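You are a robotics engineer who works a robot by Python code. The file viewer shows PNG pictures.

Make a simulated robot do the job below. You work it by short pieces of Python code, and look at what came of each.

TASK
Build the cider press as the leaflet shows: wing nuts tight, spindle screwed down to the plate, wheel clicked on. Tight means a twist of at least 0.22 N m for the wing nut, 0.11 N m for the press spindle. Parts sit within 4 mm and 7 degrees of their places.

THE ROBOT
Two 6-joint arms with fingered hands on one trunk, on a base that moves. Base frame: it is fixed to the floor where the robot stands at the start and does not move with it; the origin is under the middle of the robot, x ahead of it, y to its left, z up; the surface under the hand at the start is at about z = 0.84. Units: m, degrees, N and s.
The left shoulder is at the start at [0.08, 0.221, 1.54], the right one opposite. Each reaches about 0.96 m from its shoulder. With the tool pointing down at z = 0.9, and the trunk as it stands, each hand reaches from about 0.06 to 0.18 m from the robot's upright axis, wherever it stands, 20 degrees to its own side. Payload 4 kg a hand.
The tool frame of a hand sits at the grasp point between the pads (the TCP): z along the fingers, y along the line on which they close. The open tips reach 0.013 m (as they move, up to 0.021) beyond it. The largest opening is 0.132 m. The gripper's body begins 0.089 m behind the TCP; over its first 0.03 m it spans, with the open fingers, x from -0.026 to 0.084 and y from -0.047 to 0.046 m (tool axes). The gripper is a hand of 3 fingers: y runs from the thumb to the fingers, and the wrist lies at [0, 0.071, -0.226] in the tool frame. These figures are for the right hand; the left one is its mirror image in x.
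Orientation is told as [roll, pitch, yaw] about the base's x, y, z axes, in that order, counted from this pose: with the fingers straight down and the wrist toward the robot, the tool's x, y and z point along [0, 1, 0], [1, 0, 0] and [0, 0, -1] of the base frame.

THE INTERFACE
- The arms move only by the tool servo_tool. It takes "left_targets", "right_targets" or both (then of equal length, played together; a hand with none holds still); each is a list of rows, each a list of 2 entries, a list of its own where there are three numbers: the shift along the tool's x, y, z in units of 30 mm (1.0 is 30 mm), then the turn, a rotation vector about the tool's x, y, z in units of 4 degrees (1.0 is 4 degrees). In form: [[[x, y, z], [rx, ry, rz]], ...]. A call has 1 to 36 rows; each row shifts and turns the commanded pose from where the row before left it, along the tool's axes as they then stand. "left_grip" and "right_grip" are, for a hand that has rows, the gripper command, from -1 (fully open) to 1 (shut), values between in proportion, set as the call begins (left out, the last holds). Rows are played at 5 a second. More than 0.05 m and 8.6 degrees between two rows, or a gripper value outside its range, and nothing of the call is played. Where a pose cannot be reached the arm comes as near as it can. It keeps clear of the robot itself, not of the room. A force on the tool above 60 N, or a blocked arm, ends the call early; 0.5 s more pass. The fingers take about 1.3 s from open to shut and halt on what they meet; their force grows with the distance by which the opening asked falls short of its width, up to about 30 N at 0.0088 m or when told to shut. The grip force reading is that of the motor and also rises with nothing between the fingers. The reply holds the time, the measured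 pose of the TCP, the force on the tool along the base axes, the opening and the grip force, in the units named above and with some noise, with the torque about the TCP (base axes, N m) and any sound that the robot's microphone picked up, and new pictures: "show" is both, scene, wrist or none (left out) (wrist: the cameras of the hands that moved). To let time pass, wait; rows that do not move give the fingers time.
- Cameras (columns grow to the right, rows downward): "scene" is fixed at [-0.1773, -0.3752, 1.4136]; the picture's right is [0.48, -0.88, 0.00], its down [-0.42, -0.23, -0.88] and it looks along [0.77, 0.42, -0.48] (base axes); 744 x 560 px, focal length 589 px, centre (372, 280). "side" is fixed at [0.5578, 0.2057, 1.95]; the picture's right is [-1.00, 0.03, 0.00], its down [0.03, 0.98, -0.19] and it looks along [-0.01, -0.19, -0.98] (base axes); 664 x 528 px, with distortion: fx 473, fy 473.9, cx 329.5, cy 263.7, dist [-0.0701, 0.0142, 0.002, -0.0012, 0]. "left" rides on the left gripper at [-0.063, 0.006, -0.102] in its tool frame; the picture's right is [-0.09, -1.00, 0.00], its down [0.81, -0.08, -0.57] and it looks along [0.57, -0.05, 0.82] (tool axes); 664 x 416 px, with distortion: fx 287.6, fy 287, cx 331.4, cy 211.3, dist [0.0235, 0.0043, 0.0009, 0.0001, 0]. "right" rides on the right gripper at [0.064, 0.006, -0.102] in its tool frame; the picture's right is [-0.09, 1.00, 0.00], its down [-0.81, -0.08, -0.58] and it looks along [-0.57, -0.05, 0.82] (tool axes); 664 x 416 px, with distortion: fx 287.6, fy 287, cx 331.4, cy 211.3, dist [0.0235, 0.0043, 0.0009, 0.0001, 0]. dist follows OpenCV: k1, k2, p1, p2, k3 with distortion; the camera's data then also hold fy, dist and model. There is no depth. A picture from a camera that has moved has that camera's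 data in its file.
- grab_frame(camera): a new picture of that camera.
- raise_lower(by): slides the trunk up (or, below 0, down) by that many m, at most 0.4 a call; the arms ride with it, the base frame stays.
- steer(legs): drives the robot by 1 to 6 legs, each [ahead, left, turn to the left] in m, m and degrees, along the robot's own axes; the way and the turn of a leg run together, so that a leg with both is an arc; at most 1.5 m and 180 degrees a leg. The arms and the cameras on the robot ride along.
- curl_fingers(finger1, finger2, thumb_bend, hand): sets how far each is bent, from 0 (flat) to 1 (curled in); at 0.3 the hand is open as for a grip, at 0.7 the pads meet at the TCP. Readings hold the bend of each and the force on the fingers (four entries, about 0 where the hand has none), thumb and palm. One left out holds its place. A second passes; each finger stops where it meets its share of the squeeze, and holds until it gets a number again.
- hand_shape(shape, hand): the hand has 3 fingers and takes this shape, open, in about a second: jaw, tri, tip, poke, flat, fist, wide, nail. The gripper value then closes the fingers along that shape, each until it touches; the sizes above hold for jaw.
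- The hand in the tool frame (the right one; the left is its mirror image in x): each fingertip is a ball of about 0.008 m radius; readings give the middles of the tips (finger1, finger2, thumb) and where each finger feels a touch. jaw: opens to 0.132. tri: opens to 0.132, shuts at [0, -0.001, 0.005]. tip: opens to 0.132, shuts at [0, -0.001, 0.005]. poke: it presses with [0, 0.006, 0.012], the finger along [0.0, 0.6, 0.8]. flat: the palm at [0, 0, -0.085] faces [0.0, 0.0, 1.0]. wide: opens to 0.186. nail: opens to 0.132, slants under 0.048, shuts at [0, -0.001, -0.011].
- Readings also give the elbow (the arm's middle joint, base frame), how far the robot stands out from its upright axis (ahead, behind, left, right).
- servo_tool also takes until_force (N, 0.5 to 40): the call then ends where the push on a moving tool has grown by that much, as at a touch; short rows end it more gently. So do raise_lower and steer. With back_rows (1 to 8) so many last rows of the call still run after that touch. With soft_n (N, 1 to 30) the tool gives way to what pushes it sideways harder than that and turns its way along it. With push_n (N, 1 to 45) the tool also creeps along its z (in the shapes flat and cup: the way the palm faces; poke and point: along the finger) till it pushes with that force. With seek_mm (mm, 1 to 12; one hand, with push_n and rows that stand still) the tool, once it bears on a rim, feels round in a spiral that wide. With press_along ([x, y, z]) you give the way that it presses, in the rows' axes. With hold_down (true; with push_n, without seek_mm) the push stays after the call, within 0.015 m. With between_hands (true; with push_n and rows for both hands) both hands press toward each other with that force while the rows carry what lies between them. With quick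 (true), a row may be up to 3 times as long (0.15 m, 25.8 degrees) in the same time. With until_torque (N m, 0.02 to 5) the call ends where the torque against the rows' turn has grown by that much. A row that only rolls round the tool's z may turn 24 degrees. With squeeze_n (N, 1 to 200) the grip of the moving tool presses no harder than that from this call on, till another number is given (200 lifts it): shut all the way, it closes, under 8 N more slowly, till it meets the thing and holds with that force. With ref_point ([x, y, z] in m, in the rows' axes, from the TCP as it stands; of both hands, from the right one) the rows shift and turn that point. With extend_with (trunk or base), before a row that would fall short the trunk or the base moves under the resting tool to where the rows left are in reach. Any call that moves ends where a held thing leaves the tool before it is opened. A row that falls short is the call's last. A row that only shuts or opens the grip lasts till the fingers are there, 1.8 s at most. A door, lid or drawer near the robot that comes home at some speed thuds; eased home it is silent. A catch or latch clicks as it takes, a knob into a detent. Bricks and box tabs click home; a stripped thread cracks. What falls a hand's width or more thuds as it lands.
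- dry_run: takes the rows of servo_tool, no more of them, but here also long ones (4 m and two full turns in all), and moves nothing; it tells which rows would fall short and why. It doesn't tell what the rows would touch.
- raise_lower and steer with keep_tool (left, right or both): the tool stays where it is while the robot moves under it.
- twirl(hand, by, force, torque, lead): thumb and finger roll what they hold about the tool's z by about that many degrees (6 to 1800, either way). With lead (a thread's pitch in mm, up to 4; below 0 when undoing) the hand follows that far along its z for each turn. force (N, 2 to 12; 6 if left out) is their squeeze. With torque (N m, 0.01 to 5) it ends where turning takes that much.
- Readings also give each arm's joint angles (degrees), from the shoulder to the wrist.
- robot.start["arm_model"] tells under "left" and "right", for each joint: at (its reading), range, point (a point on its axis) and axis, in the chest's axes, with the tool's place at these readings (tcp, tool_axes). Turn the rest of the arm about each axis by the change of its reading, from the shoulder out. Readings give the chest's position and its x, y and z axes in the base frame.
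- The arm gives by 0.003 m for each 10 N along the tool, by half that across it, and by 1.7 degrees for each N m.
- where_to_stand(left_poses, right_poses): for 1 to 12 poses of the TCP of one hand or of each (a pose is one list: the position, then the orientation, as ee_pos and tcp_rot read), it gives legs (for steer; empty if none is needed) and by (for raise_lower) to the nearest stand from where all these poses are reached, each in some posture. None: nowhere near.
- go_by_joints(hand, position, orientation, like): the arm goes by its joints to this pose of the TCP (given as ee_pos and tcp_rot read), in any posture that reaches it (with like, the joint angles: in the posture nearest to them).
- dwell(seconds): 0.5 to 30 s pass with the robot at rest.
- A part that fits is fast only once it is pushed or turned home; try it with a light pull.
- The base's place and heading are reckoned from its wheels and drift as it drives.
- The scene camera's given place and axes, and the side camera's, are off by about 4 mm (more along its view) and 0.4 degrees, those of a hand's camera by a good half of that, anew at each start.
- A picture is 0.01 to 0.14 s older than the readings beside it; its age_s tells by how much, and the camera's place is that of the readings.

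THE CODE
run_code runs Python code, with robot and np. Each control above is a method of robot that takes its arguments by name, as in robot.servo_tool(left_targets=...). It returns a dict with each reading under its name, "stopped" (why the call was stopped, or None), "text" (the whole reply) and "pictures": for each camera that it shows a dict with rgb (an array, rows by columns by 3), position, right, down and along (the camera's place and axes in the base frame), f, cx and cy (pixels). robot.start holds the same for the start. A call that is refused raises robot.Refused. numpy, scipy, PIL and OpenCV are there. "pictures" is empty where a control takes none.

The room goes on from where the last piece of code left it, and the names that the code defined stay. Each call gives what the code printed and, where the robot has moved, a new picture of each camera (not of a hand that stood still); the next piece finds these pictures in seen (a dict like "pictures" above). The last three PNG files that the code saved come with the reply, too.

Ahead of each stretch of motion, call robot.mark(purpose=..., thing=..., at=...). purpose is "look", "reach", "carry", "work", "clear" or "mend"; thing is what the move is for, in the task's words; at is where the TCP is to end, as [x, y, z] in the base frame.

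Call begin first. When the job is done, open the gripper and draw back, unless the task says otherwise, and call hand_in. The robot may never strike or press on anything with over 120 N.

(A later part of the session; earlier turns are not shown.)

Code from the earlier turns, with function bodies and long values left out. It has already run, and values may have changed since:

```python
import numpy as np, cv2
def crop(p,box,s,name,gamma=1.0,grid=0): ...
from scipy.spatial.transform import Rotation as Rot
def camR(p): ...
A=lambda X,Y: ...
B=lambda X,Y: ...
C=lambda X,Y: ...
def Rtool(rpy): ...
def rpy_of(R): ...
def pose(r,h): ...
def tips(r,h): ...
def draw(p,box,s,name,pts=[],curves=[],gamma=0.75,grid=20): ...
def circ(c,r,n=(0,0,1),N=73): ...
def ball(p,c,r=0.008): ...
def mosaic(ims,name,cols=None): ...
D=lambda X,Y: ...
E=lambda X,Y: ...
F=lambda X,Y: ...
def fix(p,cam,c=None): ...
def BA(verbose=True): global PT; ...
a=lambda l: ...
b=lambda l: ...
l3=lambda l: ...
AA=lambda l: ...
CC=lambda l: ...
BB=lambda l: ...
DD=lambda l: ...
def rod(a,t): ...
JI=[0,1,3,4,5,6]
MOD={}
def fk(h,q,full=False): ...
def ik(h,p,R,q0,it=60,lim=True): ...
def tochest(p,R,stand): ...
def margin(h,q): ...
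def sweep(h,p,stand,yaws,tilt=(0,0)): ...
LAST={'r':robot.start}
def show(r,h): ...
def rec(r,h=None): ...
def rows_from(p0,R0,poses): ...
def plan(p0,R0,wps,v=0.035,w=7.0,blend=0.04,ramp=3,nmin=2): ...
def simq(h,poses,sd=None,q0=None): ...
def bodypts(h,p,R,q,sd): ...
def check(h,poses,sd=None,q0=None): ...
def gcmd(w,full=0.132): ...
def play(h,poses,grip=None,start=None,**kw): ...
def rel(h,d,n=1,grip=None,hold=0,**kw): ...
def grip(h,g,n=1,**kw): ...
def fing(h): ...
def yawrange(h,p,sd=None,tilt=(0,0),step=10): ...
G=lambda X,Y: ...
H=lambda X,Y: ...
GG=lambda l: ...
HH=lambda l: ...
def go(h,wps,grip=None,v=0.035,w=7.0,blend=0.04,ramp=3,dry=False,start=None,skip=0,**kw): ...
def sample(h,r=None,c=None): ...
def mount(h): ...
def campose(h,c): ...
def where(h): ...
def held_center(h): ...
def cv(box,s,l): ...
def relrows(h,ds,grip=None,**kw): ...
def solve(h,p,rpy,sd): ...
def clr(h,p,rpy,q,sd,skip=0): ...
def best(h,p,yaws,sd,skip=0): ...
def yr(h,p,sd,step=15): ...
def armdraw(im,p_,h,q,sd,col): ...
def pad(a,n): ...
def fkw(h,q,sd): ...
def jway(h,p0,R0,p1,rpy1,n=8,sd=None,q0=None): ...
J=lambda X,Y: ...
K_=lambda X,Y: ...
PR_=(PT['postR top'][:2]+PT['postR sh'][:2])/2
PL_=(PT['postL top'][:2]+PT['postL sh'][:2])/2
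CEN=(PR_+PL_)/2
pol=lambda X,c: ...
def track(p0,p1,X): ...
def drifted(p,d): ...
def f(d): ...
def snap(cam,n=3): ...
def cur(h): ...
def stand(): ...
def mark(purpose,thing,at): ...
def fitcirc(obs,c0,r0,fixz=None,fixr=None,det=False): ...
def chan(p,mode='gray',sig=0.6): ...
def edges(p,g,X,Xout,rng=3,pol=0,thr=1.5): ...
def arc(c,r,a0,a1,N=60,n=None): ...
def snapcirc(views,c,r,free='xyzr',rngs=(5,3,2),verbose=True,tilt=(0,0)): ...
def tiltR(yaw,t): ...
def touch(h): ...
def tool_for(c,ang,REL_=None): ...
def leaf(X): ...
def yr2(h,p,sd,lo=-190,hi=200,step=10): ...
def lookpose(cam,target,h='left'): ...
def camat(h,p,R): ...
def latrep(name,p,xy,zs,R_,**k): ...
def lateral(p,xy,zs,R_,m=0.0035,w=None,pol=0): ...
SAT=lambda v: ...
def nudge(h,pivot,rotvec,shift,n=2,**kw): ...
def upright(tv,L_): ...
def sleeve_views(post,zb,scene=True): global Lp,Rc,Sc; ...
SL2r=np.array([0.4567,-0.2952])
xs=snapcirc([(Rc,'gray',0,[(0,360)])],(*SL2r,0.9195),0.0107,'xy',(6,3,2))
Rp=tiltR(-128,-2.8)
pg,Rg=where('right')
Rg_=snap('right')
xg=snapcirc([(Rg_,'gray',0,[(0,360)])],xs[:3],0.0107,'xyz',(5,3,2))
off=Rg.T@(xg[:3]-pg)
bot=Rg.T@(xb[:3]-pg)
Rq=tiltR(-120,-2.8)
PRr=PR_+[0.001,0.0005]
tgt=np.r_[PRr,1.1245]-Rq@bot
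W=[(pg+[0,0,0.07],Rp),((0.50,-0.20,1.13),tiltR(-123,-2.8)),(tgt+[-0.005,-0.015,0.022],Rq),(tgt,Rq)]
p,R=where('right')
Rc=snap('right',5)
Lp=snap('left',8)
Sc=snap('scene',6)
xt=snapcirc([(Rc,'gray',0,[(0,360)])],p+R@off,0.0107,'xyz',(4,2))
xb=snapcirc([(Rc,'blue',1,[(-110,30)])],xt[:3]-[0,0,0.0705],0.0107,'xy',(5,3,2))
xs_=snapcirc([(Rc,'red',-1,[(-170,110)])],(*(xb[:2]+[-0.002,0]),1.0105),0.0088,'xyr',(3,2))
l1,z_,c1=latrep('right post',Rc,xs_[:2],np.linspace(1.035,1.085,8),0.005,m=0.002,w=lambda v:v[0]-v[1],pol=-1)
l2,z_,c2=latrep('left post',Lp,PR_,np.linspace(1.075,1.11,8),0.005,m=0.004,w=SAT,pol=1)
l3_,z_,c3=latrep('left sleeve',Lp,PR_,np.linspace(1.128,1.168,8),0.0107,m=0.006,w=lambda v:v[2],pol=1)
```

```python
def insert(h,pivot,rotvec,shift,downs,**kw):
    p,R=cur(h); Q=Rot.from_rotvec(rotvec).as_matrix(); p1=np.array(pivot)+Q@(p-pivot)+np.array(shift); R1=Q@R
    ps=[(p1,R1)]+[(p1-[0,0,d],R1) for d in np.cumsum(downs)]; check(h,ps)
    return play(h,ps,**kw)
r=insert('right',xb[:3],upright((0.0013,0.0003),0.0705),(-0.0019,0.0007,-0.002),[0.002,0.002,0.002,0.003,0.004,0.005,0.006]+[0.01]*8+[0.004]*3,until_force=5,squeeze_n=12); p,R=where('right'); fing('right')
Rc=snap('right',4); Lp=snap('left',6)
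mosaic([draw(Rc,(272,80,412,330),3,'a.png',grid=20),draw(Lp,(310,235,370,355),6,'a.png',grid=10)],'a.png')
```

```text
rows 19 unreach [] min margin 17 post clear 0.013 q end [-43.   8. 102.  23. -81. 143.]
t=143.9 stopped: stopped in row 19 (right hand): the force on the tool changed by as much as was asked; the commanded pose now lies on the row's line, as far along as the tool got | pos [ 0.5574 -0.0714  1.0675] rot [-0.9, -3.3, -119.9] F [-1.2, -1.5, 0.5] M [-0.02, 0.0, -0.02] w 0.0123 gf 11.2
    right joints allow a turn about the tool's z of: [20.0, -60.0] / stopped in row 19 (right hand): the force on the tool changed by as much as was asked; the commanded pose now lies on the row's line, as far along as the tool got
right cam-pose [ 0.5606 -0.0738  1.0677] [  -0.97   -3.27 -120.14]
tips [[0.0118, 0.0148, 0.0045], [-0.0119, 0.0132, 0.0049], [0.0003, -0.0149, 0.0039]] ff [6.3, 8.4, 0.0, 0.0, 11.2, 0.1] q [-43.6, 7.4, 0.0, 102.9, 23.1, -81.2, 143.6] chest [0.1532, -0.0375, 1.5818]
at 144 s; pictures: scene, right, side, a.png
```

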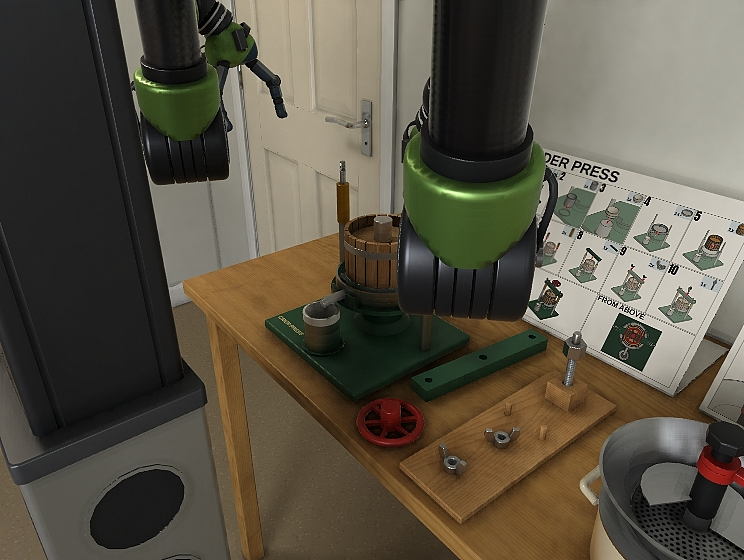

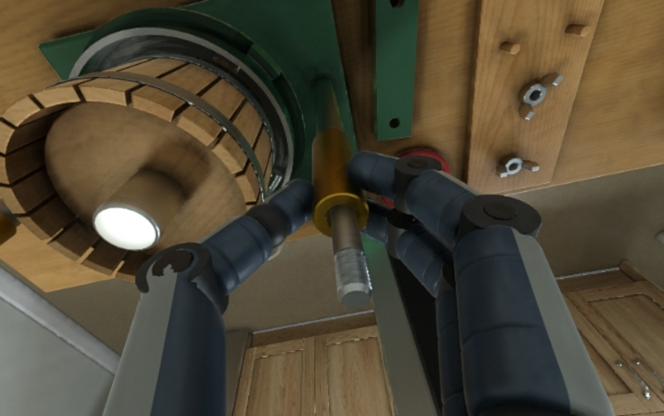

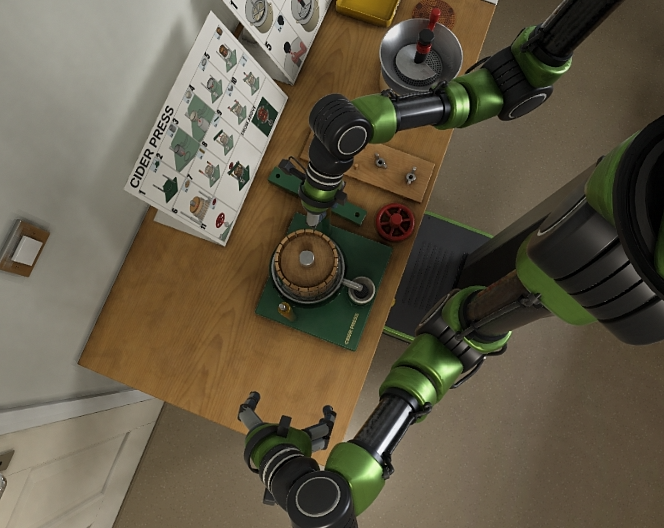

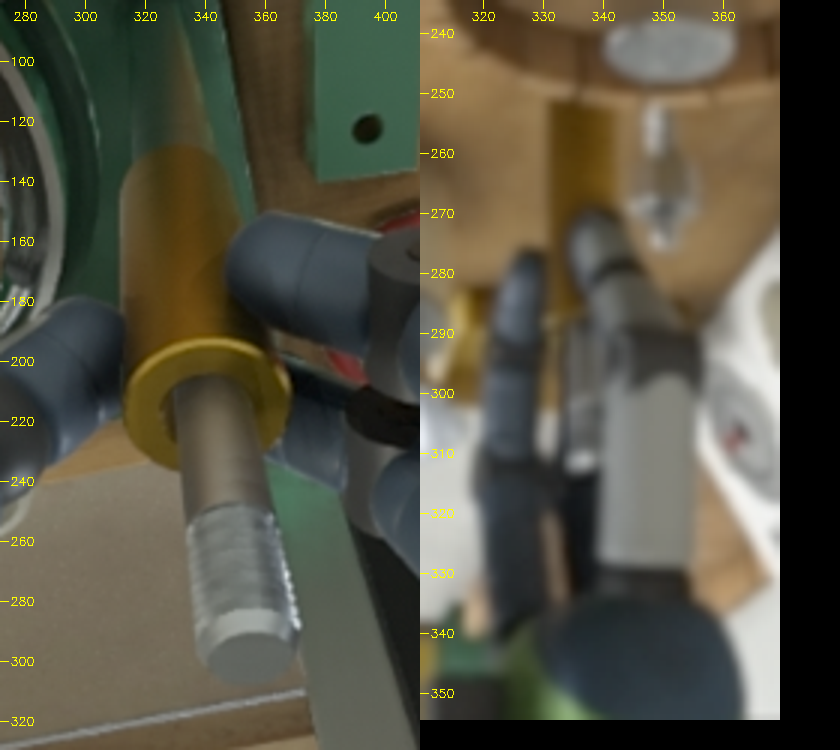

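```python
sd=stand(); BARC=np.array([0.5788,-0.1692])
def R2t(yaw,tx,ty): return Rtool((0,0,yaw))@rod([1,0,0],np.radians(tx))@rod([0,1,0],np.radians(ty))
def ev(p_,R_,s2):
    pc,Rc_=tochest(p_,R_,s2); y=rpy_of(R_)[2]-s2[2]
    q,ok=ik('right',pc,Rc_,[-30,40,50,-30*np.sign(y),-80,-y*0.85],60,lim=False)
    return (round(115+q[4]),round(q[2]),round(172-abs(q[5]))) if ok else None
print((-R2t(-22.8,0,15)[:,2]).round(2))
for s2 in [sd]+[(sd[0]-d*0.92,sd[1]-d*0.39,sd[2],sd[3]) for d in (0.03,0.05,0.07,0.09)]:
    print(np.round(s2,3))
    for tx,ty in ((0,0),(0,15),(0,-15),(-4,15),(-4,-15)):
        print('   ',tx,ty,[ev((*CEN,z),R2t(-22.8,tx,ty),s2) for z in (1.145,1.095)],'pick',ev((*BARC,0.857),R2t(-119.1,tx,ty),s2))
    print('    R',yr2('right',(*PR_,1.125),s2,-160,0)); print('    L',yr2('right',(*PL_,1.125),s2,-160,0))
```

```text
[-0.1  -0.24  0.97]
[  0.154  -0.038 -22.96    1.582]
    0 0 [(-14, 71, 103), (-8, 65, 109)] pick (60, 65, 65)
    0 15 [(-9, 82, 109), (-4, 76, 116)] pick (74, 72, 67)
    0 -15 [(-16, 54, 99), (-9, 45, 105)] pick (50, 49, 66)
    -4 15 [(-8, 85, 110), (-2, 80, 116)] pick (72, 71, 61)
    -4 -15 [(-16, 58, 99), (-9, 50, 103)] pick (51, 48, 62)
    R -140:7 -130:17 -120:26 -110:23 -100:18 -90:13 -80:8 -70:2
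    L -130:5 -120:17 -110:28 -100:38 -90:33 -80:29 -70:24 -60:19 -50:15 -40:11 -30:8 -20:7
[  0.126  -0.05  -22.96    1.582]
    0 0 [(-11, 61, 107), (-4, 54, 112)] pick (62, 58, 66)
    0 15 [(-7, 74, 112), (-1, 68, 118)] pick (75, 66, 66)
    0 -15 [(-10, 39, 104), (2, 21, 111)] pick (54, 37, 68)
    -4 15 [(-6, 78, 113), (0, 72, 118)] pick (74, 65, 61)
    -4 -15 [(-11, 45, 103), (-1, 33, 108)] pick (55, 35, 64)
    R -140:7 -130:17 -120:27 -110:25 -100:20 -90:15 -80:9 -70:4
    L -130:7 -120:19 -110:30 -100:40 -90:37 -80:33 -70:28 -60:25 -50:22
[  0.108  -0.058 -22.96    1.582]
    0 0 [(-8, 53, 109), (-1, 44, 115)] pick (64, 52, 67)
    0 15 [(-5, 68, 114), (1, 61, 120)] pick (76, 62, 67)
    0 -15 [(0, 16, 110), None] pick (58, 24, 73)
    -4 15 [(-4, 72, 115), (2, 65, 120)] pick (75, 61, 61)
    -4 -15 [(-5, 32, 106), None] pick (60, 19, 70)
    R -140:8 -130:18 -120:27 -110:26 -100:21 -90:16 -80:11 -70:5 -60:0
    L -130:8 -120:20 -110:32 -100:43 -90:40 -80:36 -70:30 -60:13
[  0.089  -0.065 -22.96    1.582]
    0 0 [(-4, 43, 113), (5, 31, 119)] pick (66, 45, 68)
    0 15 [(-2, 61, 117), (4, 54, 122)] pick (77, 57, 67)
    0 -15 [None, None] pick None
    -4 15 [(-2, 65, 117), (4, 58, 122)] pick (76, 55, 62)
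    -4 -15 [None, None] pick None
    R -140:8 -130:18 -120:28 -110:27 -100:22 -90:17 -80:12 -70:7 -60:1
    L -130:9 -120:22 -110:34 -100:39 -90:33 -80:22
[  0.071  -0.073 -22.96    1.582]
    0 0 [(2, 29, 117), None] pick (69, 37, 71)
    0 15 [(0, 53, 119), (7, 44, 125)] pick (79, 51, 68)
    0 -15 [None, None] pick None
    -4 15 [(1, 58, 119), (7, 50, 124)] pick (78, 49, 63)
    -4 -15 [None, None] pick None
    R -140:8 -130:18 -120:28 -110:28 -100:24 -90:19 -80:14 -70:8 -60:3
    L -130:11 -120:24 -110:32 -100:24
at 144 s; pictures: none, as the robot has not moved
```

```python
p,R=cur('right')
mark('clear','sleeve',(p[0],p[1],1.15))
r=grip('right',gcmd(0.058)); p,R=where('right')
mark('reach','crossbar',(*BARC,0.858))
Rb=tiltR(-119.1,-1.8)
W=[((p[0],p[1],1.155),(0,0,-120)),((0.572,-0.175,1.14),(0,0,-119)),((0.579,-0.172,1.0),Rb),((*BARC,0.915),Rb)]
r=go('right',W,blend=[0.025,0.04,0.03]); p,R=where('right'); fing('right')
Rc=snap('right',5); Tc=snap('side',6); R_bar=Rc
h1=snapcirc([(Rc,'green' if False else 'gray',1,[(0,360)])],(*BARC,0.8615),0.006,'xyr',(6,3,2))
h2=snapcirc([(Rc,'gray',1,[(0,360)])],(0.4845,-0.1166,0.8615),0.0055,'xyr',(5,3,2))
draw(Rc,(222,0,442,330),3.5,'a.png',[],[circ(h1[:3],h1[3]),circ(h2[:3],h2[3])]);
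draw(Tc,(245,170,405,360),5,'b.png',[(*PL_,1.1175),(*PR_,1.1175),PT['base FR'],PT['base FL']]);
```

```text
t=145.2 stopped: None | pos [ 0.5573 -0.0715  1.0671] rot [-0.8, -3.3, -119.9] F [-0.4, -0.7, -0.5] M [0.0, 0.03, -0.01] w 0.0575 gf 0.0
    right joints allow a turn about the tool's z of: [20.0, -60.0]
right cam-pose [ 0.5603 -0.0739  1.0674] [  -0.9    -3.24 -120.15]
rows 15 unreach [] min margin 21 post clear 0.021 q end [-29.   6.  78.  34. -64. 116.]
t=148.7 stopped: None | pos [ 0.5775 -0.1665  0.9148] rot [0.0, -2.1, -118.8] F [-0.3, 0.4, 0.1] M [-0.02, 0.0, -0.01] w 0.0577 gf 0.1
    right joints allow a turn about the tool's z of: [40.0, -110.0]
right cam-pose [ 0.5783 -0.1703  0.9166] [  -0.04   -2.2  -118.94]
tips [[0.0119, 0.036, 0.0053], [-0.0121, 0.0377, 0.0054], [-0.0003, -0.0383, 0.0042]] ff [0.1, 0.0, 0.0, 0.0, 0.1, 0.1] q [-29.8, 5.4, 0.0, 79.6, 33.5, -64.6, 116.7] chest [0.1536, -0.0376, 1.5819]
fit [ 0.5782 -0.1704  0.8615  0.0067] tilt [0. 0.] n 90 med 0.21
fit [ 0.4831 -0.118   0.8615  0.0056] tilt [0. 0.] n 90 med 0.03
at 149 s; pictures: scene, right, side, a.png, b.png
```

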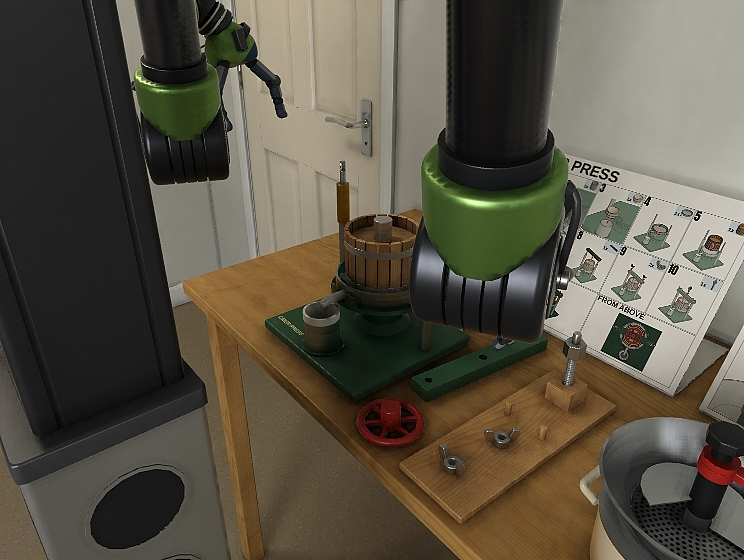

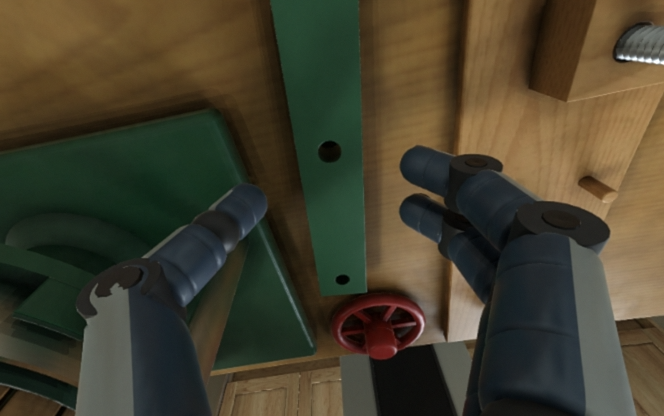

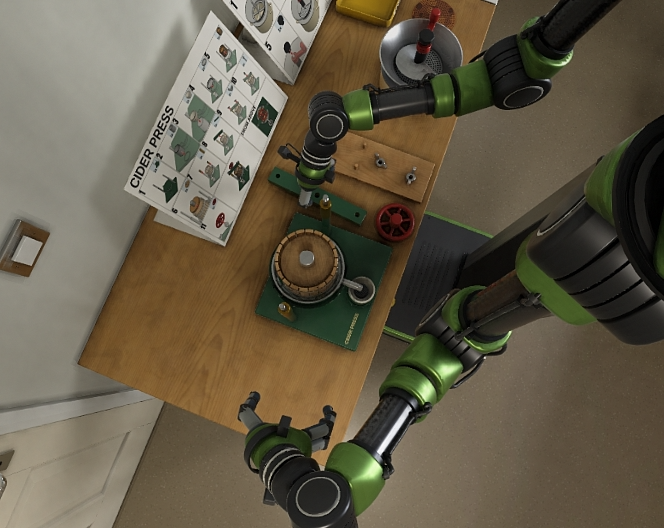

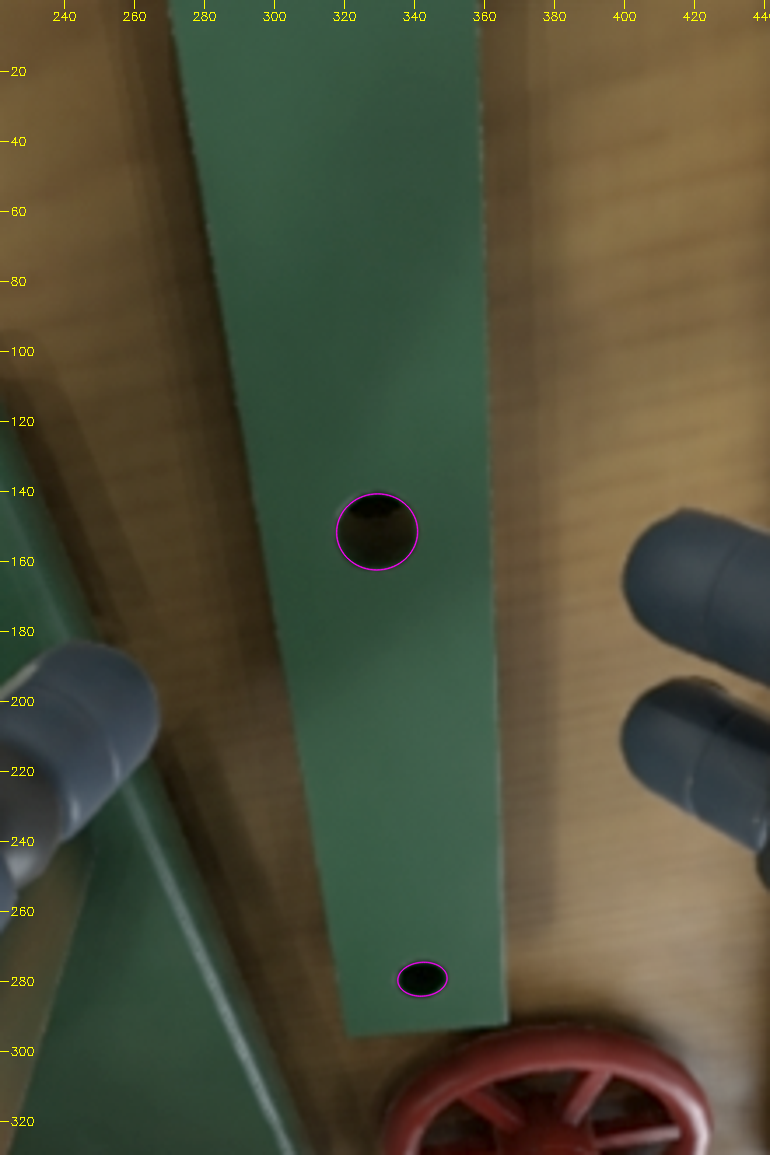

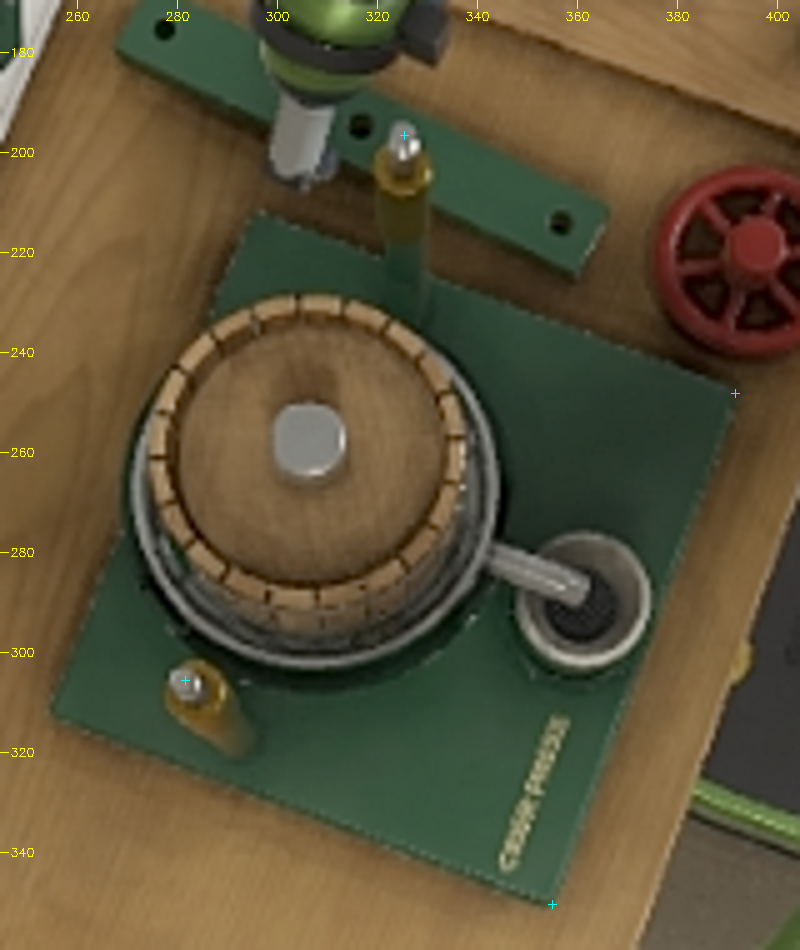

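```python
Rb=tiltR(-118.9,-1.8); tgt=np.array([0.5782,-0.1704,0.8545])-Rb@[0.001,0,0.005]
r=go('right',[(tgt,Rb)],v=0.02,ramp=2)
r=grip('right',1,squeeze_n=30); fing('right'); touch('right'); pg,Rg=where('right')
def barfit(Rc,guess,z=None):
    a1=snapcirc([(Rc,'gray',1,[(0,360)])],guess[0],0.0066,'xy',(7,3,2),False); a2=snapcirc([(Rc,'gray',1,[(0,360)])],guess[1],0.0055,'xy',(7,3,2),False); return a1[:3],a2[:3]
Rg_=snap('right'); g1,g2=barfit(Rg_,[(0.5782,-0.1704,0.863),(0.4843,-0.1186,0.863)]); print(g1,g2,np.linalg.norm(g1-g2),Rg.T@(g1-pg),Rg.T@(g2-pg))
mark('carry','crossbar',(*CEN,1.098))
r=relrows('right',[(0,0,0.003),(0,0,0.007),(0,0,0.008),(0,0,0.004),(0,0,0),(0,0,0)]); fing('right'); touch('right'); p,R=where('right')
Rc=snap('right'); Q=R@Rg.T
k1,k2=barfit(Rc,[p+Q@(g1-pg),p+Q@(g2-pg)]); print(R.T@(k1-p),R.T@(k2-p))
mosaic([draw(Rg_,(232,100,432,380),3,'a.png',[],[circ(g1,0.0066),circ(g2,0.0055)]),draw(Rc,(232,100,432,380),3,'a.png',[],[circ(k1,0.0066),circ(k2,0.0055)])],'a.png')
```

```text
rows 5 unreach [] min margin 51 post clear 0.043 q end [-29.   9.  65.  38. -56. 109.]
t=150.2 stopped: None | pos [ 0.5777 -0.1665  0.8572] rot [0.1, -1.8, -118.7] F [-1.0, -0.3, -0.5] M [-0.02, -0.01, -0.02] w 0.0577 gf 0.0
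    right joints allow a turn about the tool's z of: [40.0, -120.0]
t=152.0 stopped: None | pos [ 0.5778 -0.1663  0.8567] rot [0.1, -1.9, -118.7] F [0.3, 0.9, 0.0] M [-0.05, 0.03, 0.01] w 0.034 gf 30.1
    right joints allow a turn about the tool's z of: [40.0, -120.0]
tips [[0.012, 0.025, 0.0043], [-0.0118, 0.0245, 0.0049], [0.0002, -0.0244, 0.0039]] ff [13.4, 13.6, 0.1, 0.0, 28.3, 0.0] q [-29.9, 8.0, 0.0, 66.3, 37.2, -55.6, 109.5] chest [0.1539, -0.0375, 1.5818]
touch [[0.0127, 0.0201, 0.005], [-0.0123, 0.0202, 0.0047], [-0.0005, -0.0181, 0.0029]] meanF [0.3, 0.58, -0.11]
right cam-pose [ 0.5762 -0.1679  0.8573] [   0.15   -2.   -118.95]
[ 0.5779 -0.1699  0.863 ] [ 0.4853 -0.1188  0.863 ] 0.1057960154330142 [ 0.0025  0.001  -0.0056] [-0.1033  0.0012 -0.0059]
t=153.3 stopped: None | pos [ 0.5764 -0.1659  0.8799] rot [0.1, -1.8, -118.7] F [0.0, -0.1, -4.4] M [-0.02, 0.03, 0.01] w 0.0339 gf 29.9
    right joints allow a turn about the tool's z of: [40.0, -310.0]
tips [[0.012, 0.025, 0.0043], [-0.0118, 0.0245, 0.0049], [0.0002, -0.0244, 0.0039]] ff [14.0, 14.2, 0.1, 0.0, 28.0, 0.0] q [-30.0, 6.5, 0.0, 72.0, 35.6, -59.0, 112.5] chest [0.1532, -0.0385, 1.5818]
touch [[0.0122, 0.0196, 0.0053], [-0.0123, 0.0197, 0.0048], [0.0004, -0.0176, 0.0031]] meanF [-0.03, 0.14, -4.87]
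right cam-pose [ 0.5768 -0.1697  0.8795] [   0.06   -1.83 -118.94]
[ 0.0027  0.0012 -0.0056] [-0.1035  0.0013 -0.0059]
at 153 s; pictures: scene, right, side, a.png
```

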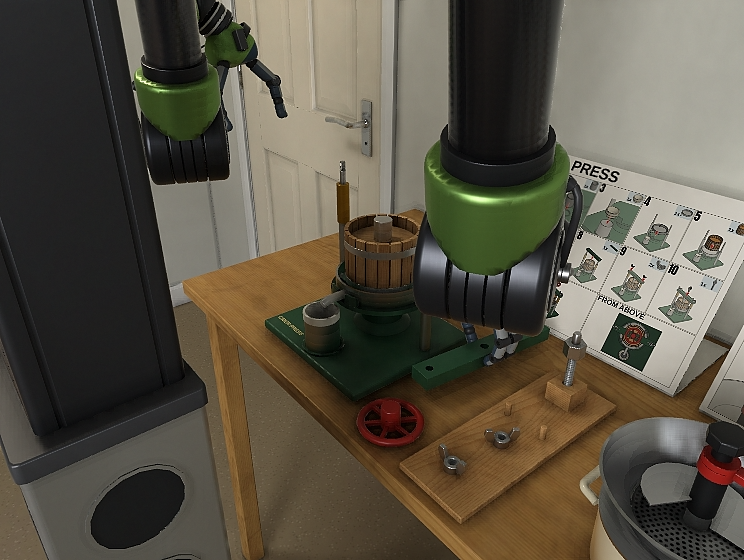

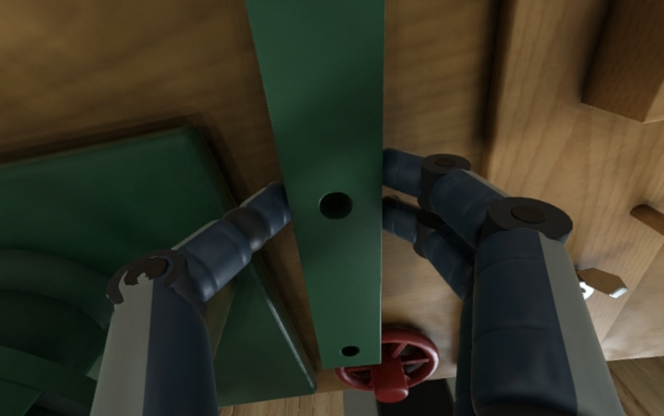

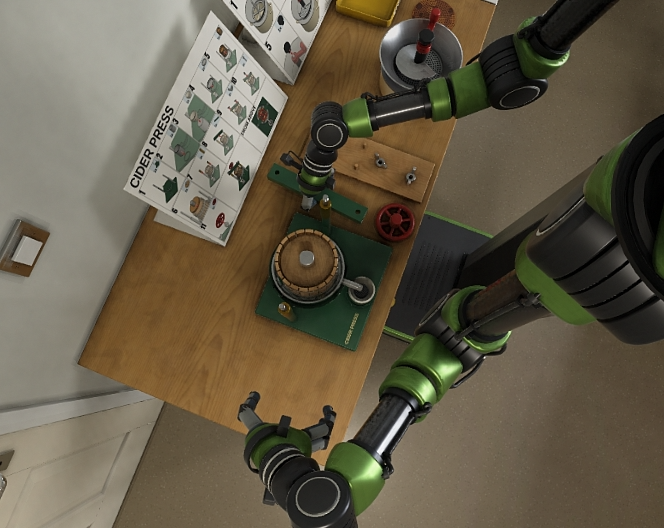

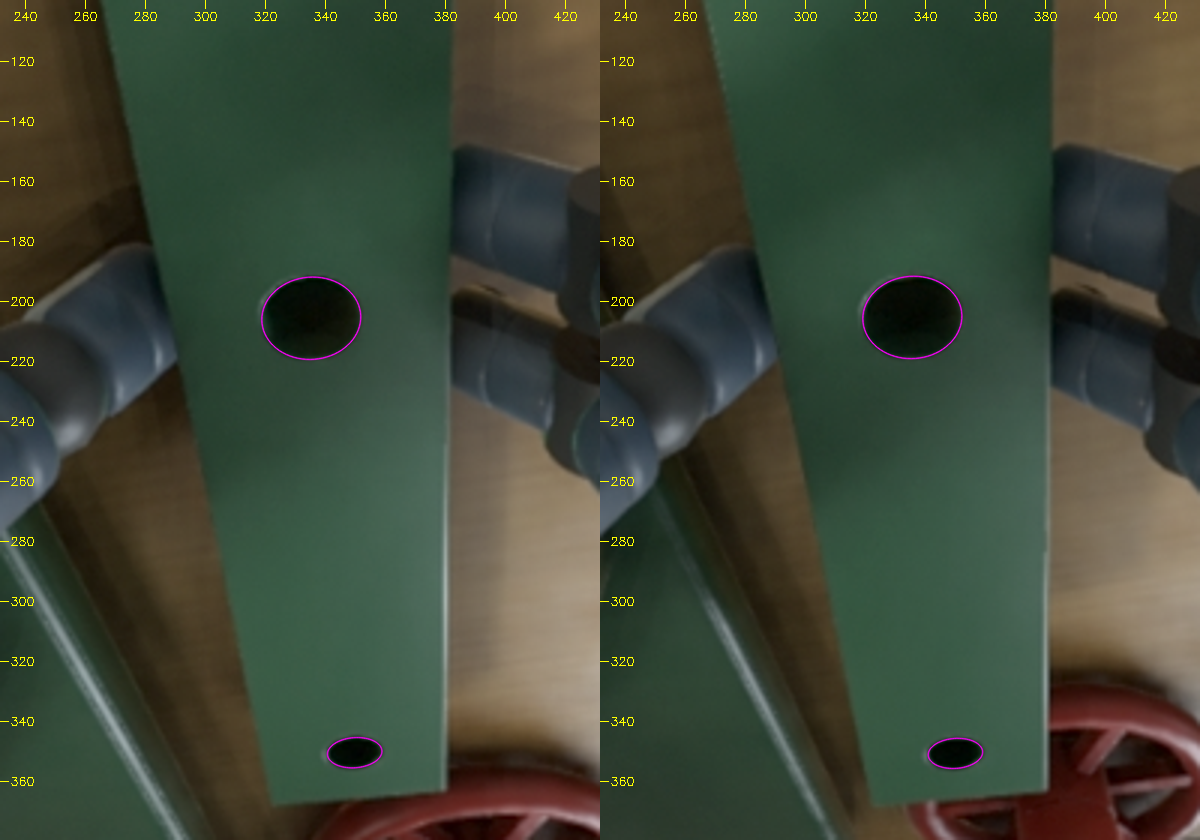

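```python
print(where('right'), where('left'))
```

```text
right cam-pose [ 0.5768 -0.1697  0.8795] [   0.06   -1.83 -118.94]
left cam-pose [0.626  0.2913 1.174 ] [ 20.23   2.26 162.94]
(array([ 0.5768, -0.1697,  0.8795]), array([[ 0.8752, -0.4836, -0.0145],
       [-0.4838, -0.8747, -0.0284],
       [ 0.0011,  0.0319, -0.9995]])) (array([0.626 , 0.2913, 1.174 ]), array([[-0.2883, -0.9553, -0.066 ],
       [-0.8931,  0.2931, -0.3414],
       [ 0.3454, -0.0395, -0.9376]]))
at 153 s; pictures: none, as the robot has not moved
```

```python
Sc=snap('scene'); Sd=snap('side'); Rc=snap('right')
crop(Sc,(0,0,744,560),1.4,'sc.png',0.8,50); crop(Sd,(130,100,560,528),2.2,'sd.png',0.8,50); crop(Rc,(0,0,664,416),1.5,'rc.png',0.8,50)
print(MOD['right']['rng'])
```

```text
[[-107.  107.]
 [ -66.  124.]
 [   2.  147.]
 [-164.  164.]
 [-115.  115.]
 [-172.  172.]]
at 153 s; pictures: sc.png, sd.png, rc.png
```

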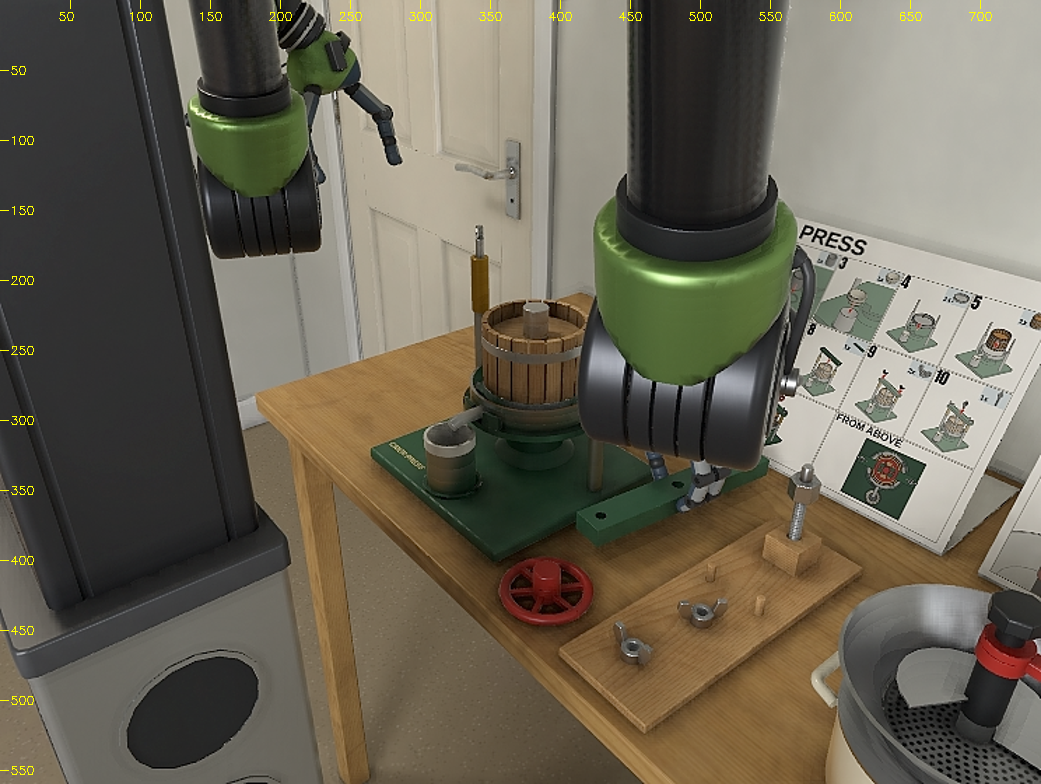

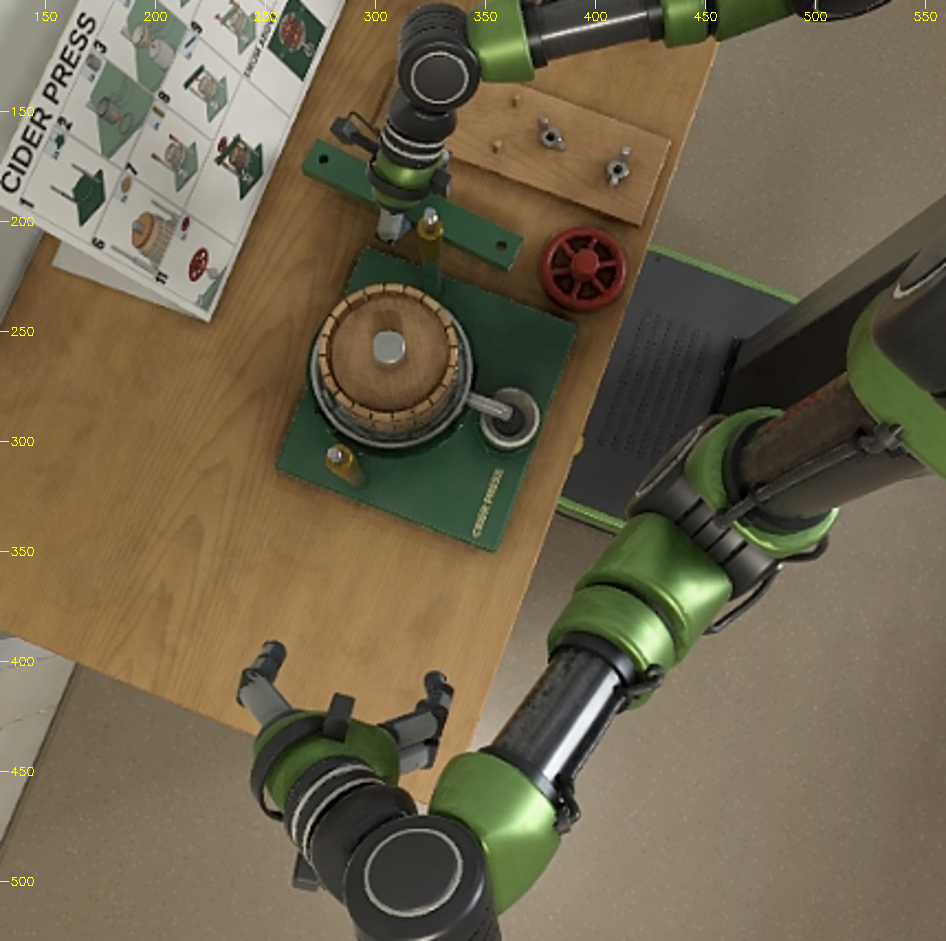

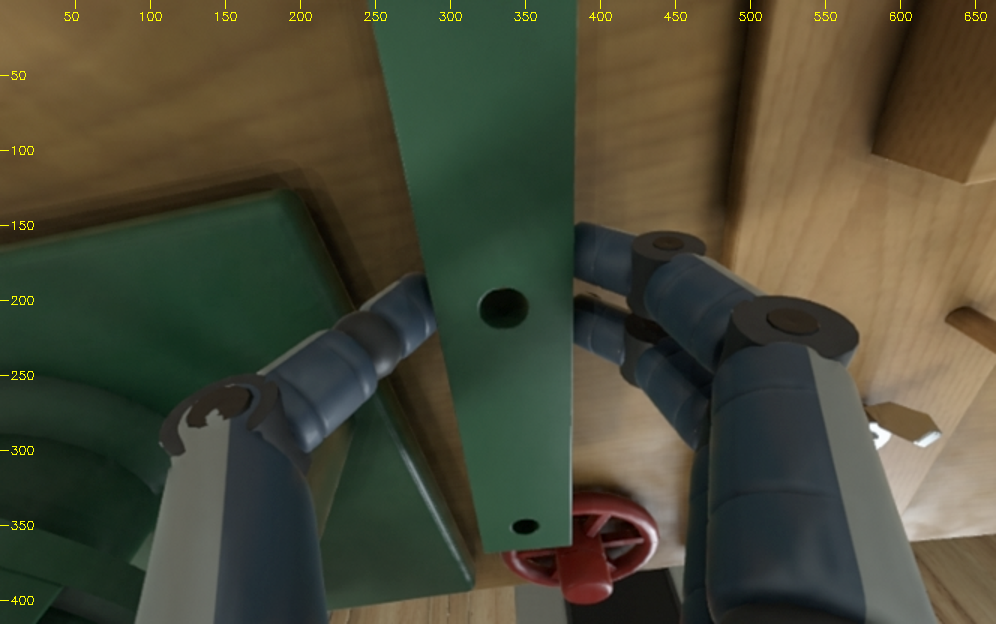

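```python
sd=stand(); print(sd)
p0,R0=cur('right')
for pos in [(0.56,-0.27,1.02),(0.56,-0.25,1.08),(0.58,-0.2,1.16),(0.62,-0.25,1.05)]:
    for t in (-1.8,-15,-25):
        q=np.array(LAST['r']['right_joint angles'])[JI]; o=[]
        for y in range(-120,161,20):
            q,ok=ik('right',*tochest(np.array(pos),tiltR(y,t),sd),q)
            o.append('%d:%s'%(y,('%d'%margin('right',q)) if ok else 'X'))
        print(pos,t,' '.join(o),q.round(0))
```

```text
(np.float64(0.15371718948497795), np.float64(-0.039116072255846825), -22.960244004743313, np.float64(1.5818))
(0.56, -0.27, 1.02) -1.8 -120:28 -100:16 -80:5 -60:X -40:X -20:X 0:X 20:X 40:X 60:X 80:4 100:16 120:27 140:38 160:16 [ -27.   -2.  105.  -15.  -68. -155.]
(0.56, -0.27, 1.02) -15 -120:24 -100:16 -80:8 -60:0 -40:X -20:X 0:X 20:X 40:X 60:0 80:8 100:16 120:24 140:30 160:12 [ -24.    5.   98.   -9.  -80. -160.]
(0.56, -0.27, 1.02) -25 -120:21 -100:16 -80:10 -60:5 -40:0 -20:X 0:X 20:X 40:0 60:5 80:10 100:16 120:21 140:25 160:10 [ -22.   11.   90.   -5.  -88. -161.]
(0.56, -0.25, 1.08) -1.8 -120:21 -100:10 -80:X -60:X -40:X -20:X 0:X 20:X 40:X 60:X 80:X 100:7 120:18 140:28 160:17 [ -30.   -0.  113.  -16.  -79. -155.]
(0.56, -0.25, 1.08) -15 -120:16 -100:8 -80:0 -60:X -40:X -20:X 0:X 20:X 40:X 60:X 80:X 100:6 120:14 140:20 160:13 [ -26.    7.  106.  -10.  -90. -159.]
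(0.56, -0.25, 1.08) -25 -120:12 -100:7 -80:2 -60:X -40:X -20:X 0:X 20:X 40:X 60:X 80:0 100:6 120:11 140:15 160:12 [ -24.   13.   98.   -5.  -97. -160.]
(0.58, -0.2, 1.16) -1.8 -120:14 -100:5 -80:X -60:X -40:X -20:X 0:X 20:X 40:X 60:X 80:X 100:X 120:5 140:15 160:18 [ -37.    9.  117.  -20.  -93. -153.]
(0.58, -0.2, 1.16) -15 -120:7 -100:1 -80:X -60:X -40:X -20:X 0:X 20:X 40:X 60:X 80:X 100:X 120:1 140:7 160:12 [ -33.   16.  109.  -12. -103. -155.]
(0.58, -0.2, 1.16) -25 -120:3 -100:X -80:X -60:X -40:X -20:X 0:X 20:X 40:X 60:X 80:X 100:X 120:X 140:3 160:6 [ -30.   20.  101.   -7. -109. -156.]
(0.62, -0.25, 1.05) -1.8 -120:27 -100:16 -80:5 -60:X -40:X -20:X 0:X 20:X 40:X 60:X 80:3 100:13 120:25 140:35 160:18 [ -29.    8.   99.  -16.  -72. -154.]
(0.62, -0.25, 1.05) -15 -120:23 -100:16 -80:7 -60:X -40:X -20:X 0:X 20:X 40:X 60:X 80:5 100:13 120:21 140:28 160:14 [ -26.   15.   90.  -10.  -83. -158.]
(0.62, -0.25, 1.05) -25 -120:20 -100:15 -80:9 -60:3 -40:X -20:X 0:X 20:X 40:X 60:2 80:8 100:13 120:19 140:23 160:12 [ -24.   21.   81.   -5.  -89. -159.]
at 153 s; pictures: none, as the robot has not moved
```

```python
def barpts(p,R):
    L=np.array([[x+0.0015,y+0.001,z] for x in np.linspace(-0.125,0.125,11) for y in(-0.018,0.018) for z in(-0.006,0.015)])
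    return p+L@R.T
def barclear(p,R):
    X=barpts(p,R); o={}
    o['postR']=min(np.linalg.norm(np.r_[x[:2]-PR_[:2],max(0,x[2]-1.118)])-0.008 for x in X)
    o['postL']=min(np.linalg.norm(np.r_[x[:2]-PL_[:2],max(0,x[2]-1.118)])-0.008 for x in X)
    o['spin']=min(np.linalg.norm(np.r_[x[:2]-[0.5521,-0.3029],max(0,x[2]-0.966)])-0.016 for x in X)
    o['bask']=min(np.hypot(max(0,np.linalg.norm(x[:2]-CEN[:2])-0.085),max(0,x[2]-1.05)) for x in X)
    o['leaf']=min(leaf(x) for x in X)
    o['mill']=min(np.hypot(max(0,np.linalg.norm(x[:2]-[0.34,-0.45])-0.14),max(0,x[2]-1.06)) for x in X)
    return o
from scipy.interpolate import CubicSpline, PchipInterpolator
def barpath(N,cen,tau,zend=1.16):
    k=np.arange(N)+0.5; prof=np.minimum(1,np.minimum(k,N-k)/3.5); s=np.cumsum(prof)/prof.sum()
    kn=[0,0.10,0.22,0.36,0.52,0.66,0.80,0.90,1.0]
    yaw=PchipInterpolator(kn,[-118.9,-117,-88,-38,22,74,122,150,157.2])(s)
    X=PchipInterpolator(kn,[p0,(0.574,-0.19,0.965),(cen[0],-0.23,1.015),cen,cen,(cen[0],cen[1]+0.005,cen[2]+0.03),(0.565,-0.235,1.135),(0.578,-0.12,zend+0.005),(CEN[0]+0.001,CEN[1]+0.0005,zend-0.01)])(s)
    out=[]
    for y,x in zip(yaw,X):
        d=np.arctan2(x[1]+0.272,x[0]-0.135); u=np.clip(abs(y-np.degrees(d))/120,0,1); t=tau*np.cos(u*np.pi/2)**1.5
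        out.append((x,rod([np.sin(d),-np.cos(d),0],np.radians(t))@tiltR(y,-1.8)))
    return out
for cen,tau in [((0.56,-0.26,1.03),32),((0.56,-0.26,1.03),36),((0.58,-0.26,1.02),34)]:
    ps=barpath(56,np.array(cen),tau); qs=check('right',ps)
    cl=[barclear(*x) for x in ps]; print({k:round(min(c[k] for c in cl),3) for k in cl[0]})
    rows=np.array(rows_from(p0,R0,ps)); print('max step',np.linalg.norm(rows[:,0],axis=1).max()*30,np.linalg.norm(rows[:,1],axis=1).max()*4)
    print([int(margin('right',q)) for q,_ in qs])
print(ps[28][1].round(2))
```

```text
rows 56 unreach [] min margin 3 post clear 0.043 q end [ -61.   25.   92.  -33.  -95. -128.]
{'postR': np.float64(0.017), 'postL': np.float64(0.017), 'spin': np.float64(0.02), 'bask': np.float64(0.071), 'leaf': np.float64(0.048), 'mill': np.float64(0.031)}
max step 28.63454952403687 7.784496337955875
[55, 54, 51, 48, 45, 42, 40, 37, 33, 29, 25, 21, 18, 15, 13, 10, 8, 6, 5, 4, 4, 3, 3, 3, 3, 3, 3, 3, 3, 3, 3, 3, 3, 3, 3, 4, 5, 6, 7, 8, 8, 9, 10, 11, 13, 13, 14, 15, 15, 15, 16, 17, 18, 19, 19, 20]
rows 56 unreach [] min margin 6 post clear 0.043 q end [ -61.   25.   92.  -33.  -95. -128.]
{'postR': np.float64(0.017), 'postL': np.float64(0.017), 'spin': np.float64(0.018), 'bask': np.float64(0.071), 'leaf': np.float64(0.048), 'mill': np.float64(0.033)}
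max step 28.63454952403687 7.938975813053355
[55, 54, 51, 48, 45, 42, 40, 37, 33, 29, 25, 21, 18, 16, 14, 11, 10, 8, 7, 7, 7, 7, 8, 8, 8, 8, 8, 8, 8, 7, 7, 6, 6, 5, 5, 6, 6, 7, 7, 8, 9, 9, 10, 11, 13, 13, 14, 15, 15, 15, 16, 17, 18, 19, 19, 20]
rows 56 unreach [] min margin 7 post clear 0.043 q end [ -61.   25.   92.  -33.  -95. -128.]
{'postR': np.float64(0.017), 'postL': np.float64(0.017), 'spin': np.float64(0.004), 'bask': np.float64(0.069), 'leaf': np.float64(0.048), 'mill': np.float64(0.048)}
max step 28.63454952403687 7.853460115342641
[55, 54, 51, 48, 45, 42, 40, 37, 33, 29, 25, 22, 19, 16, 14, 12, 10, 9, 8, 7, 7, 7, 7, 7, 8, 8, 8, 7, 7, 7, 7, 6, 6, 6, 6, 7, 8, 8, 9, 9, 9, 10, 10, 11, 12, 13, 14, 15, 15, 15, 16, 17, 18, 19, 19, 20]
[[-0.32  0.77  0.56]
 [ 0.93  0.36  0.03]
 [-0.18  0.53 -0.83]]
at 153 s; pictures: none, as the robot has not moved
```

```python
ps=barpath(56,np.array((0.565,-0.255,1.045)),38,1.162); qs=check('right',ps)
cl=[barclear(*x) for x in ps]
for k in cl[0]: print(k,[int(c[k]*1000) for c in cl])
print([int(margin('right',q)) for q,_ in qs])
el=np.array([bodypts('right',p,R,q,sd)[6][0] for (p,R),(q,_) in zip(ps,qs)]); print(el[::6].round(2))
rows=rows_from(p0,R0,ps); r_=np.array(rows); print(np.linalg.norm(r_[:,0],axis=1).max()*30,np.linalg.norm(r_[:,1],axis=1).max()*4)
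print(robot.dry_run(right_targets=rows[:36])['text'])
print(LAST['r']['text'][:1500])
```

```text
rows 56 unreach [] min margin 5 post clear 0.043 q end [ -61.   25.   92.  -33.  -95. -128.]
postR [48, 49, 51, 55, 59, 63, 68, 76, 86, 98, 110, 119, 126, 131, 133, 132, 128, 120, 107, 91, 77, 63, 53, 45, 42, 43, 42, 42, 45, 53, 64, 77, 92, 108, 121, 131, 138, 142, 142, 140, 135, 128, 118, 107, 90, 69, 50, 38, 32, 28, 26, 24, 21, 21, 18, 18]
postL [260, 261, 263, 267, 272, 276, 282, 289, 300, 311, 319, 324, 323, 318, 309, 299, 289, 280, 271, 263, 255, 250, 247, 246, 247, 246, 247, 251, 258, 267, 278, 290, 304, 319, 335, 345, 349, 346, 338, 323, 307, 292, 277, 262, 240, 212, 180, 149, 122, 97, 72, 48, 26, 19, 21, 18]
spin [93, 92, 90, 87, 83, 79, 75, 70, 65, 60, 55, 51, 47, 43, 40, 35, 33, 32, 33, 32, 28, 26, 28, 32, 36, 40, 45, 49, 51, 54, 57, 60, 65, 69, 73, 78, 83, 90, 99, 108, 117, 127, 135, 142, 151, 160, 168, 174, 181, 189, 199, 212, 227, 238, 246, 248]
bask [76, 77, 80, 83, 88, 93, 98, 105, 116, 128, 138, 145, 148, 148, 144, 136, 126, 114, 103, 92, 82, 73, 68, 65, 66, 65, 65, 68, 74, 83, 94, 106, 121, 136, 151, 161, 167, 168, 167, 162, 153, 142, 130, 120, 108, 97, 95, 99, 101, 101, 100, 97, 94, 90, 87, 86]
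leaf [48, 51, 58, 66, 73, 79, 84, 88, 93, 96, 100, 105, 112, 119, 129, 141, 154, 168, 182, 196, 201, 191, 183, 176, 170, 165, 161, 158, 154, 152, 150, 148, 147, 147, 145, 145, 145, 147, 151, 156, 163, 170, 179, 188, 200, 215, 231, 246, 258, 267, 277, 286, 293, 298, 300, 301]
mill [200, 198, 196, 192, 188, 183, 178, 169, 156, 138, 120, 101, 85, 72, 60, 49, 42, 39, 40, 40, 42, 46, 53, 61, 70, 81, 92, 104, 117, 128, 136, 140, 139, 133, 122, 107, 93, 79, 70, 61, 58, 61, 68, 75, 87, 105, 126, 146, 166, 185, 205, 227, 250, 268, 278, 282]
[55, 54, 51, 48, 45, 42, 40, 37, 33, 29, 25, 22, 19, 16, 14, 11, 9, 8, 7, 6, 7, 7, 7, 8, 8, 8, 8, 8, 8, 7, 6, 5, 5, 4, 4, 5, 5, 6, 7, 7, 8, 9, 10, 11, 13, 13, 14, 14, 15, 15, 16, 17, 18, 19, 19, 19]
[[ 0.22 -0.26  1.22]
 [ 0.2  -0.27  1.21]
 [ 0.2  -0.28  1.21]
 [ 0.16 -0.27  1.21]
 [ 0.14 -0.27  1.21]
 [ 0.15 -0.27  1.21]
 [ 0.19 -0.26  1.21]
 [ 0.23 -0.25  1.22]
 [ 0.25 -0.22  1.23]
 [ 0.29 -0.15  1.26]]
28.63446166531539 7.993186249863177
every row is in reach
right fingertips at the last pose, as now bent (base frame): [[0.563, -0.219, 1.068], [0.584, -0.227, 1.076], [0.558, -0.269, 1.066]]
clock: 153.3
left_ee_pos: [0.6233, 0.2929, 1.1733]
left_tcp_rot: [20.2, 2.2, 163.1]
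left_contact_force: [0.0, 0.0, -0.5]
left_mean force: [0.01, 0.12, -0.28]
left_moment: [-0.02, -0.06, -0.01]
left_width: 0.0999
left_finger_force: 0.0
left_shape: wide
left_bend: [0.4, 0.4, 0.4]
left_finger forces: [0.1, 0.0, 0.0, 0.1, 0.0, 0.1]
left_fingertips: [[-0.0113, 0.0588, 0.0045], [0.0127, 0.0586, 0.0049], [-0.0002, -0.0589, 0.0034]]
left_joint angles: [67.4, 4.4, 0.0, 122.1, 49.6, -110.0, 150.4]
left_elbow: [0.355, 0.1822, 1.211]
right_ee_pos: [0.5764, -0.1659, 0.8799]
right_tcp_rot: [0.1, -1.8, -118.7]
right_contact_force: [0.0, -0.1, -4.4]
right_mean force: [-0.03, 0.14, -4.87]
right_moment: [-0.02, 0.03, 0.01]
right_width: 0.0339
right_finger_force: 29.9
right_shape: jaw
right_bend: [0.6, 0.6, 0.6]
right_finger forces: [14.0, 14.2, 0.1, 0.0, 28.0, 0.0]
right_fingertips: [[0.012, 0.025, 0.0043], [-0.0118, 0.0245, 0.0049], [0.0002, -0.0244, 0.0039]]
right_touch: [[0.0122, 0.0196, 0.0053], [-0.0123, 0.0197, 0.0048], [0.0004, -0.0176, 0.0031]]
right_joint angles: [-30.0, 6.5, 0.0, 72.0, 35.6, -59.0, 112.5]
right_elbow: [0.2153, -0.2643, 1.2131]
right joints allow a turn about the tool's z of: [40.0, -310.0]
trunk travel left (down, up): [-0.834, 0.006]
robot x, y, heading: [0.1485, -0.0386, -22.7]
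stands out: [0.532, 0.29, 0.62, 0.317]
chest position: [0.1532, -0.0385, 1.5818]
chest axes: [[0.9227, -0.3856, -0.0019], [0.3856, 0.9227, -0.0012], [0.0022, 0.0004, 1.0]]
at 153 s; pictures: scene, side
```

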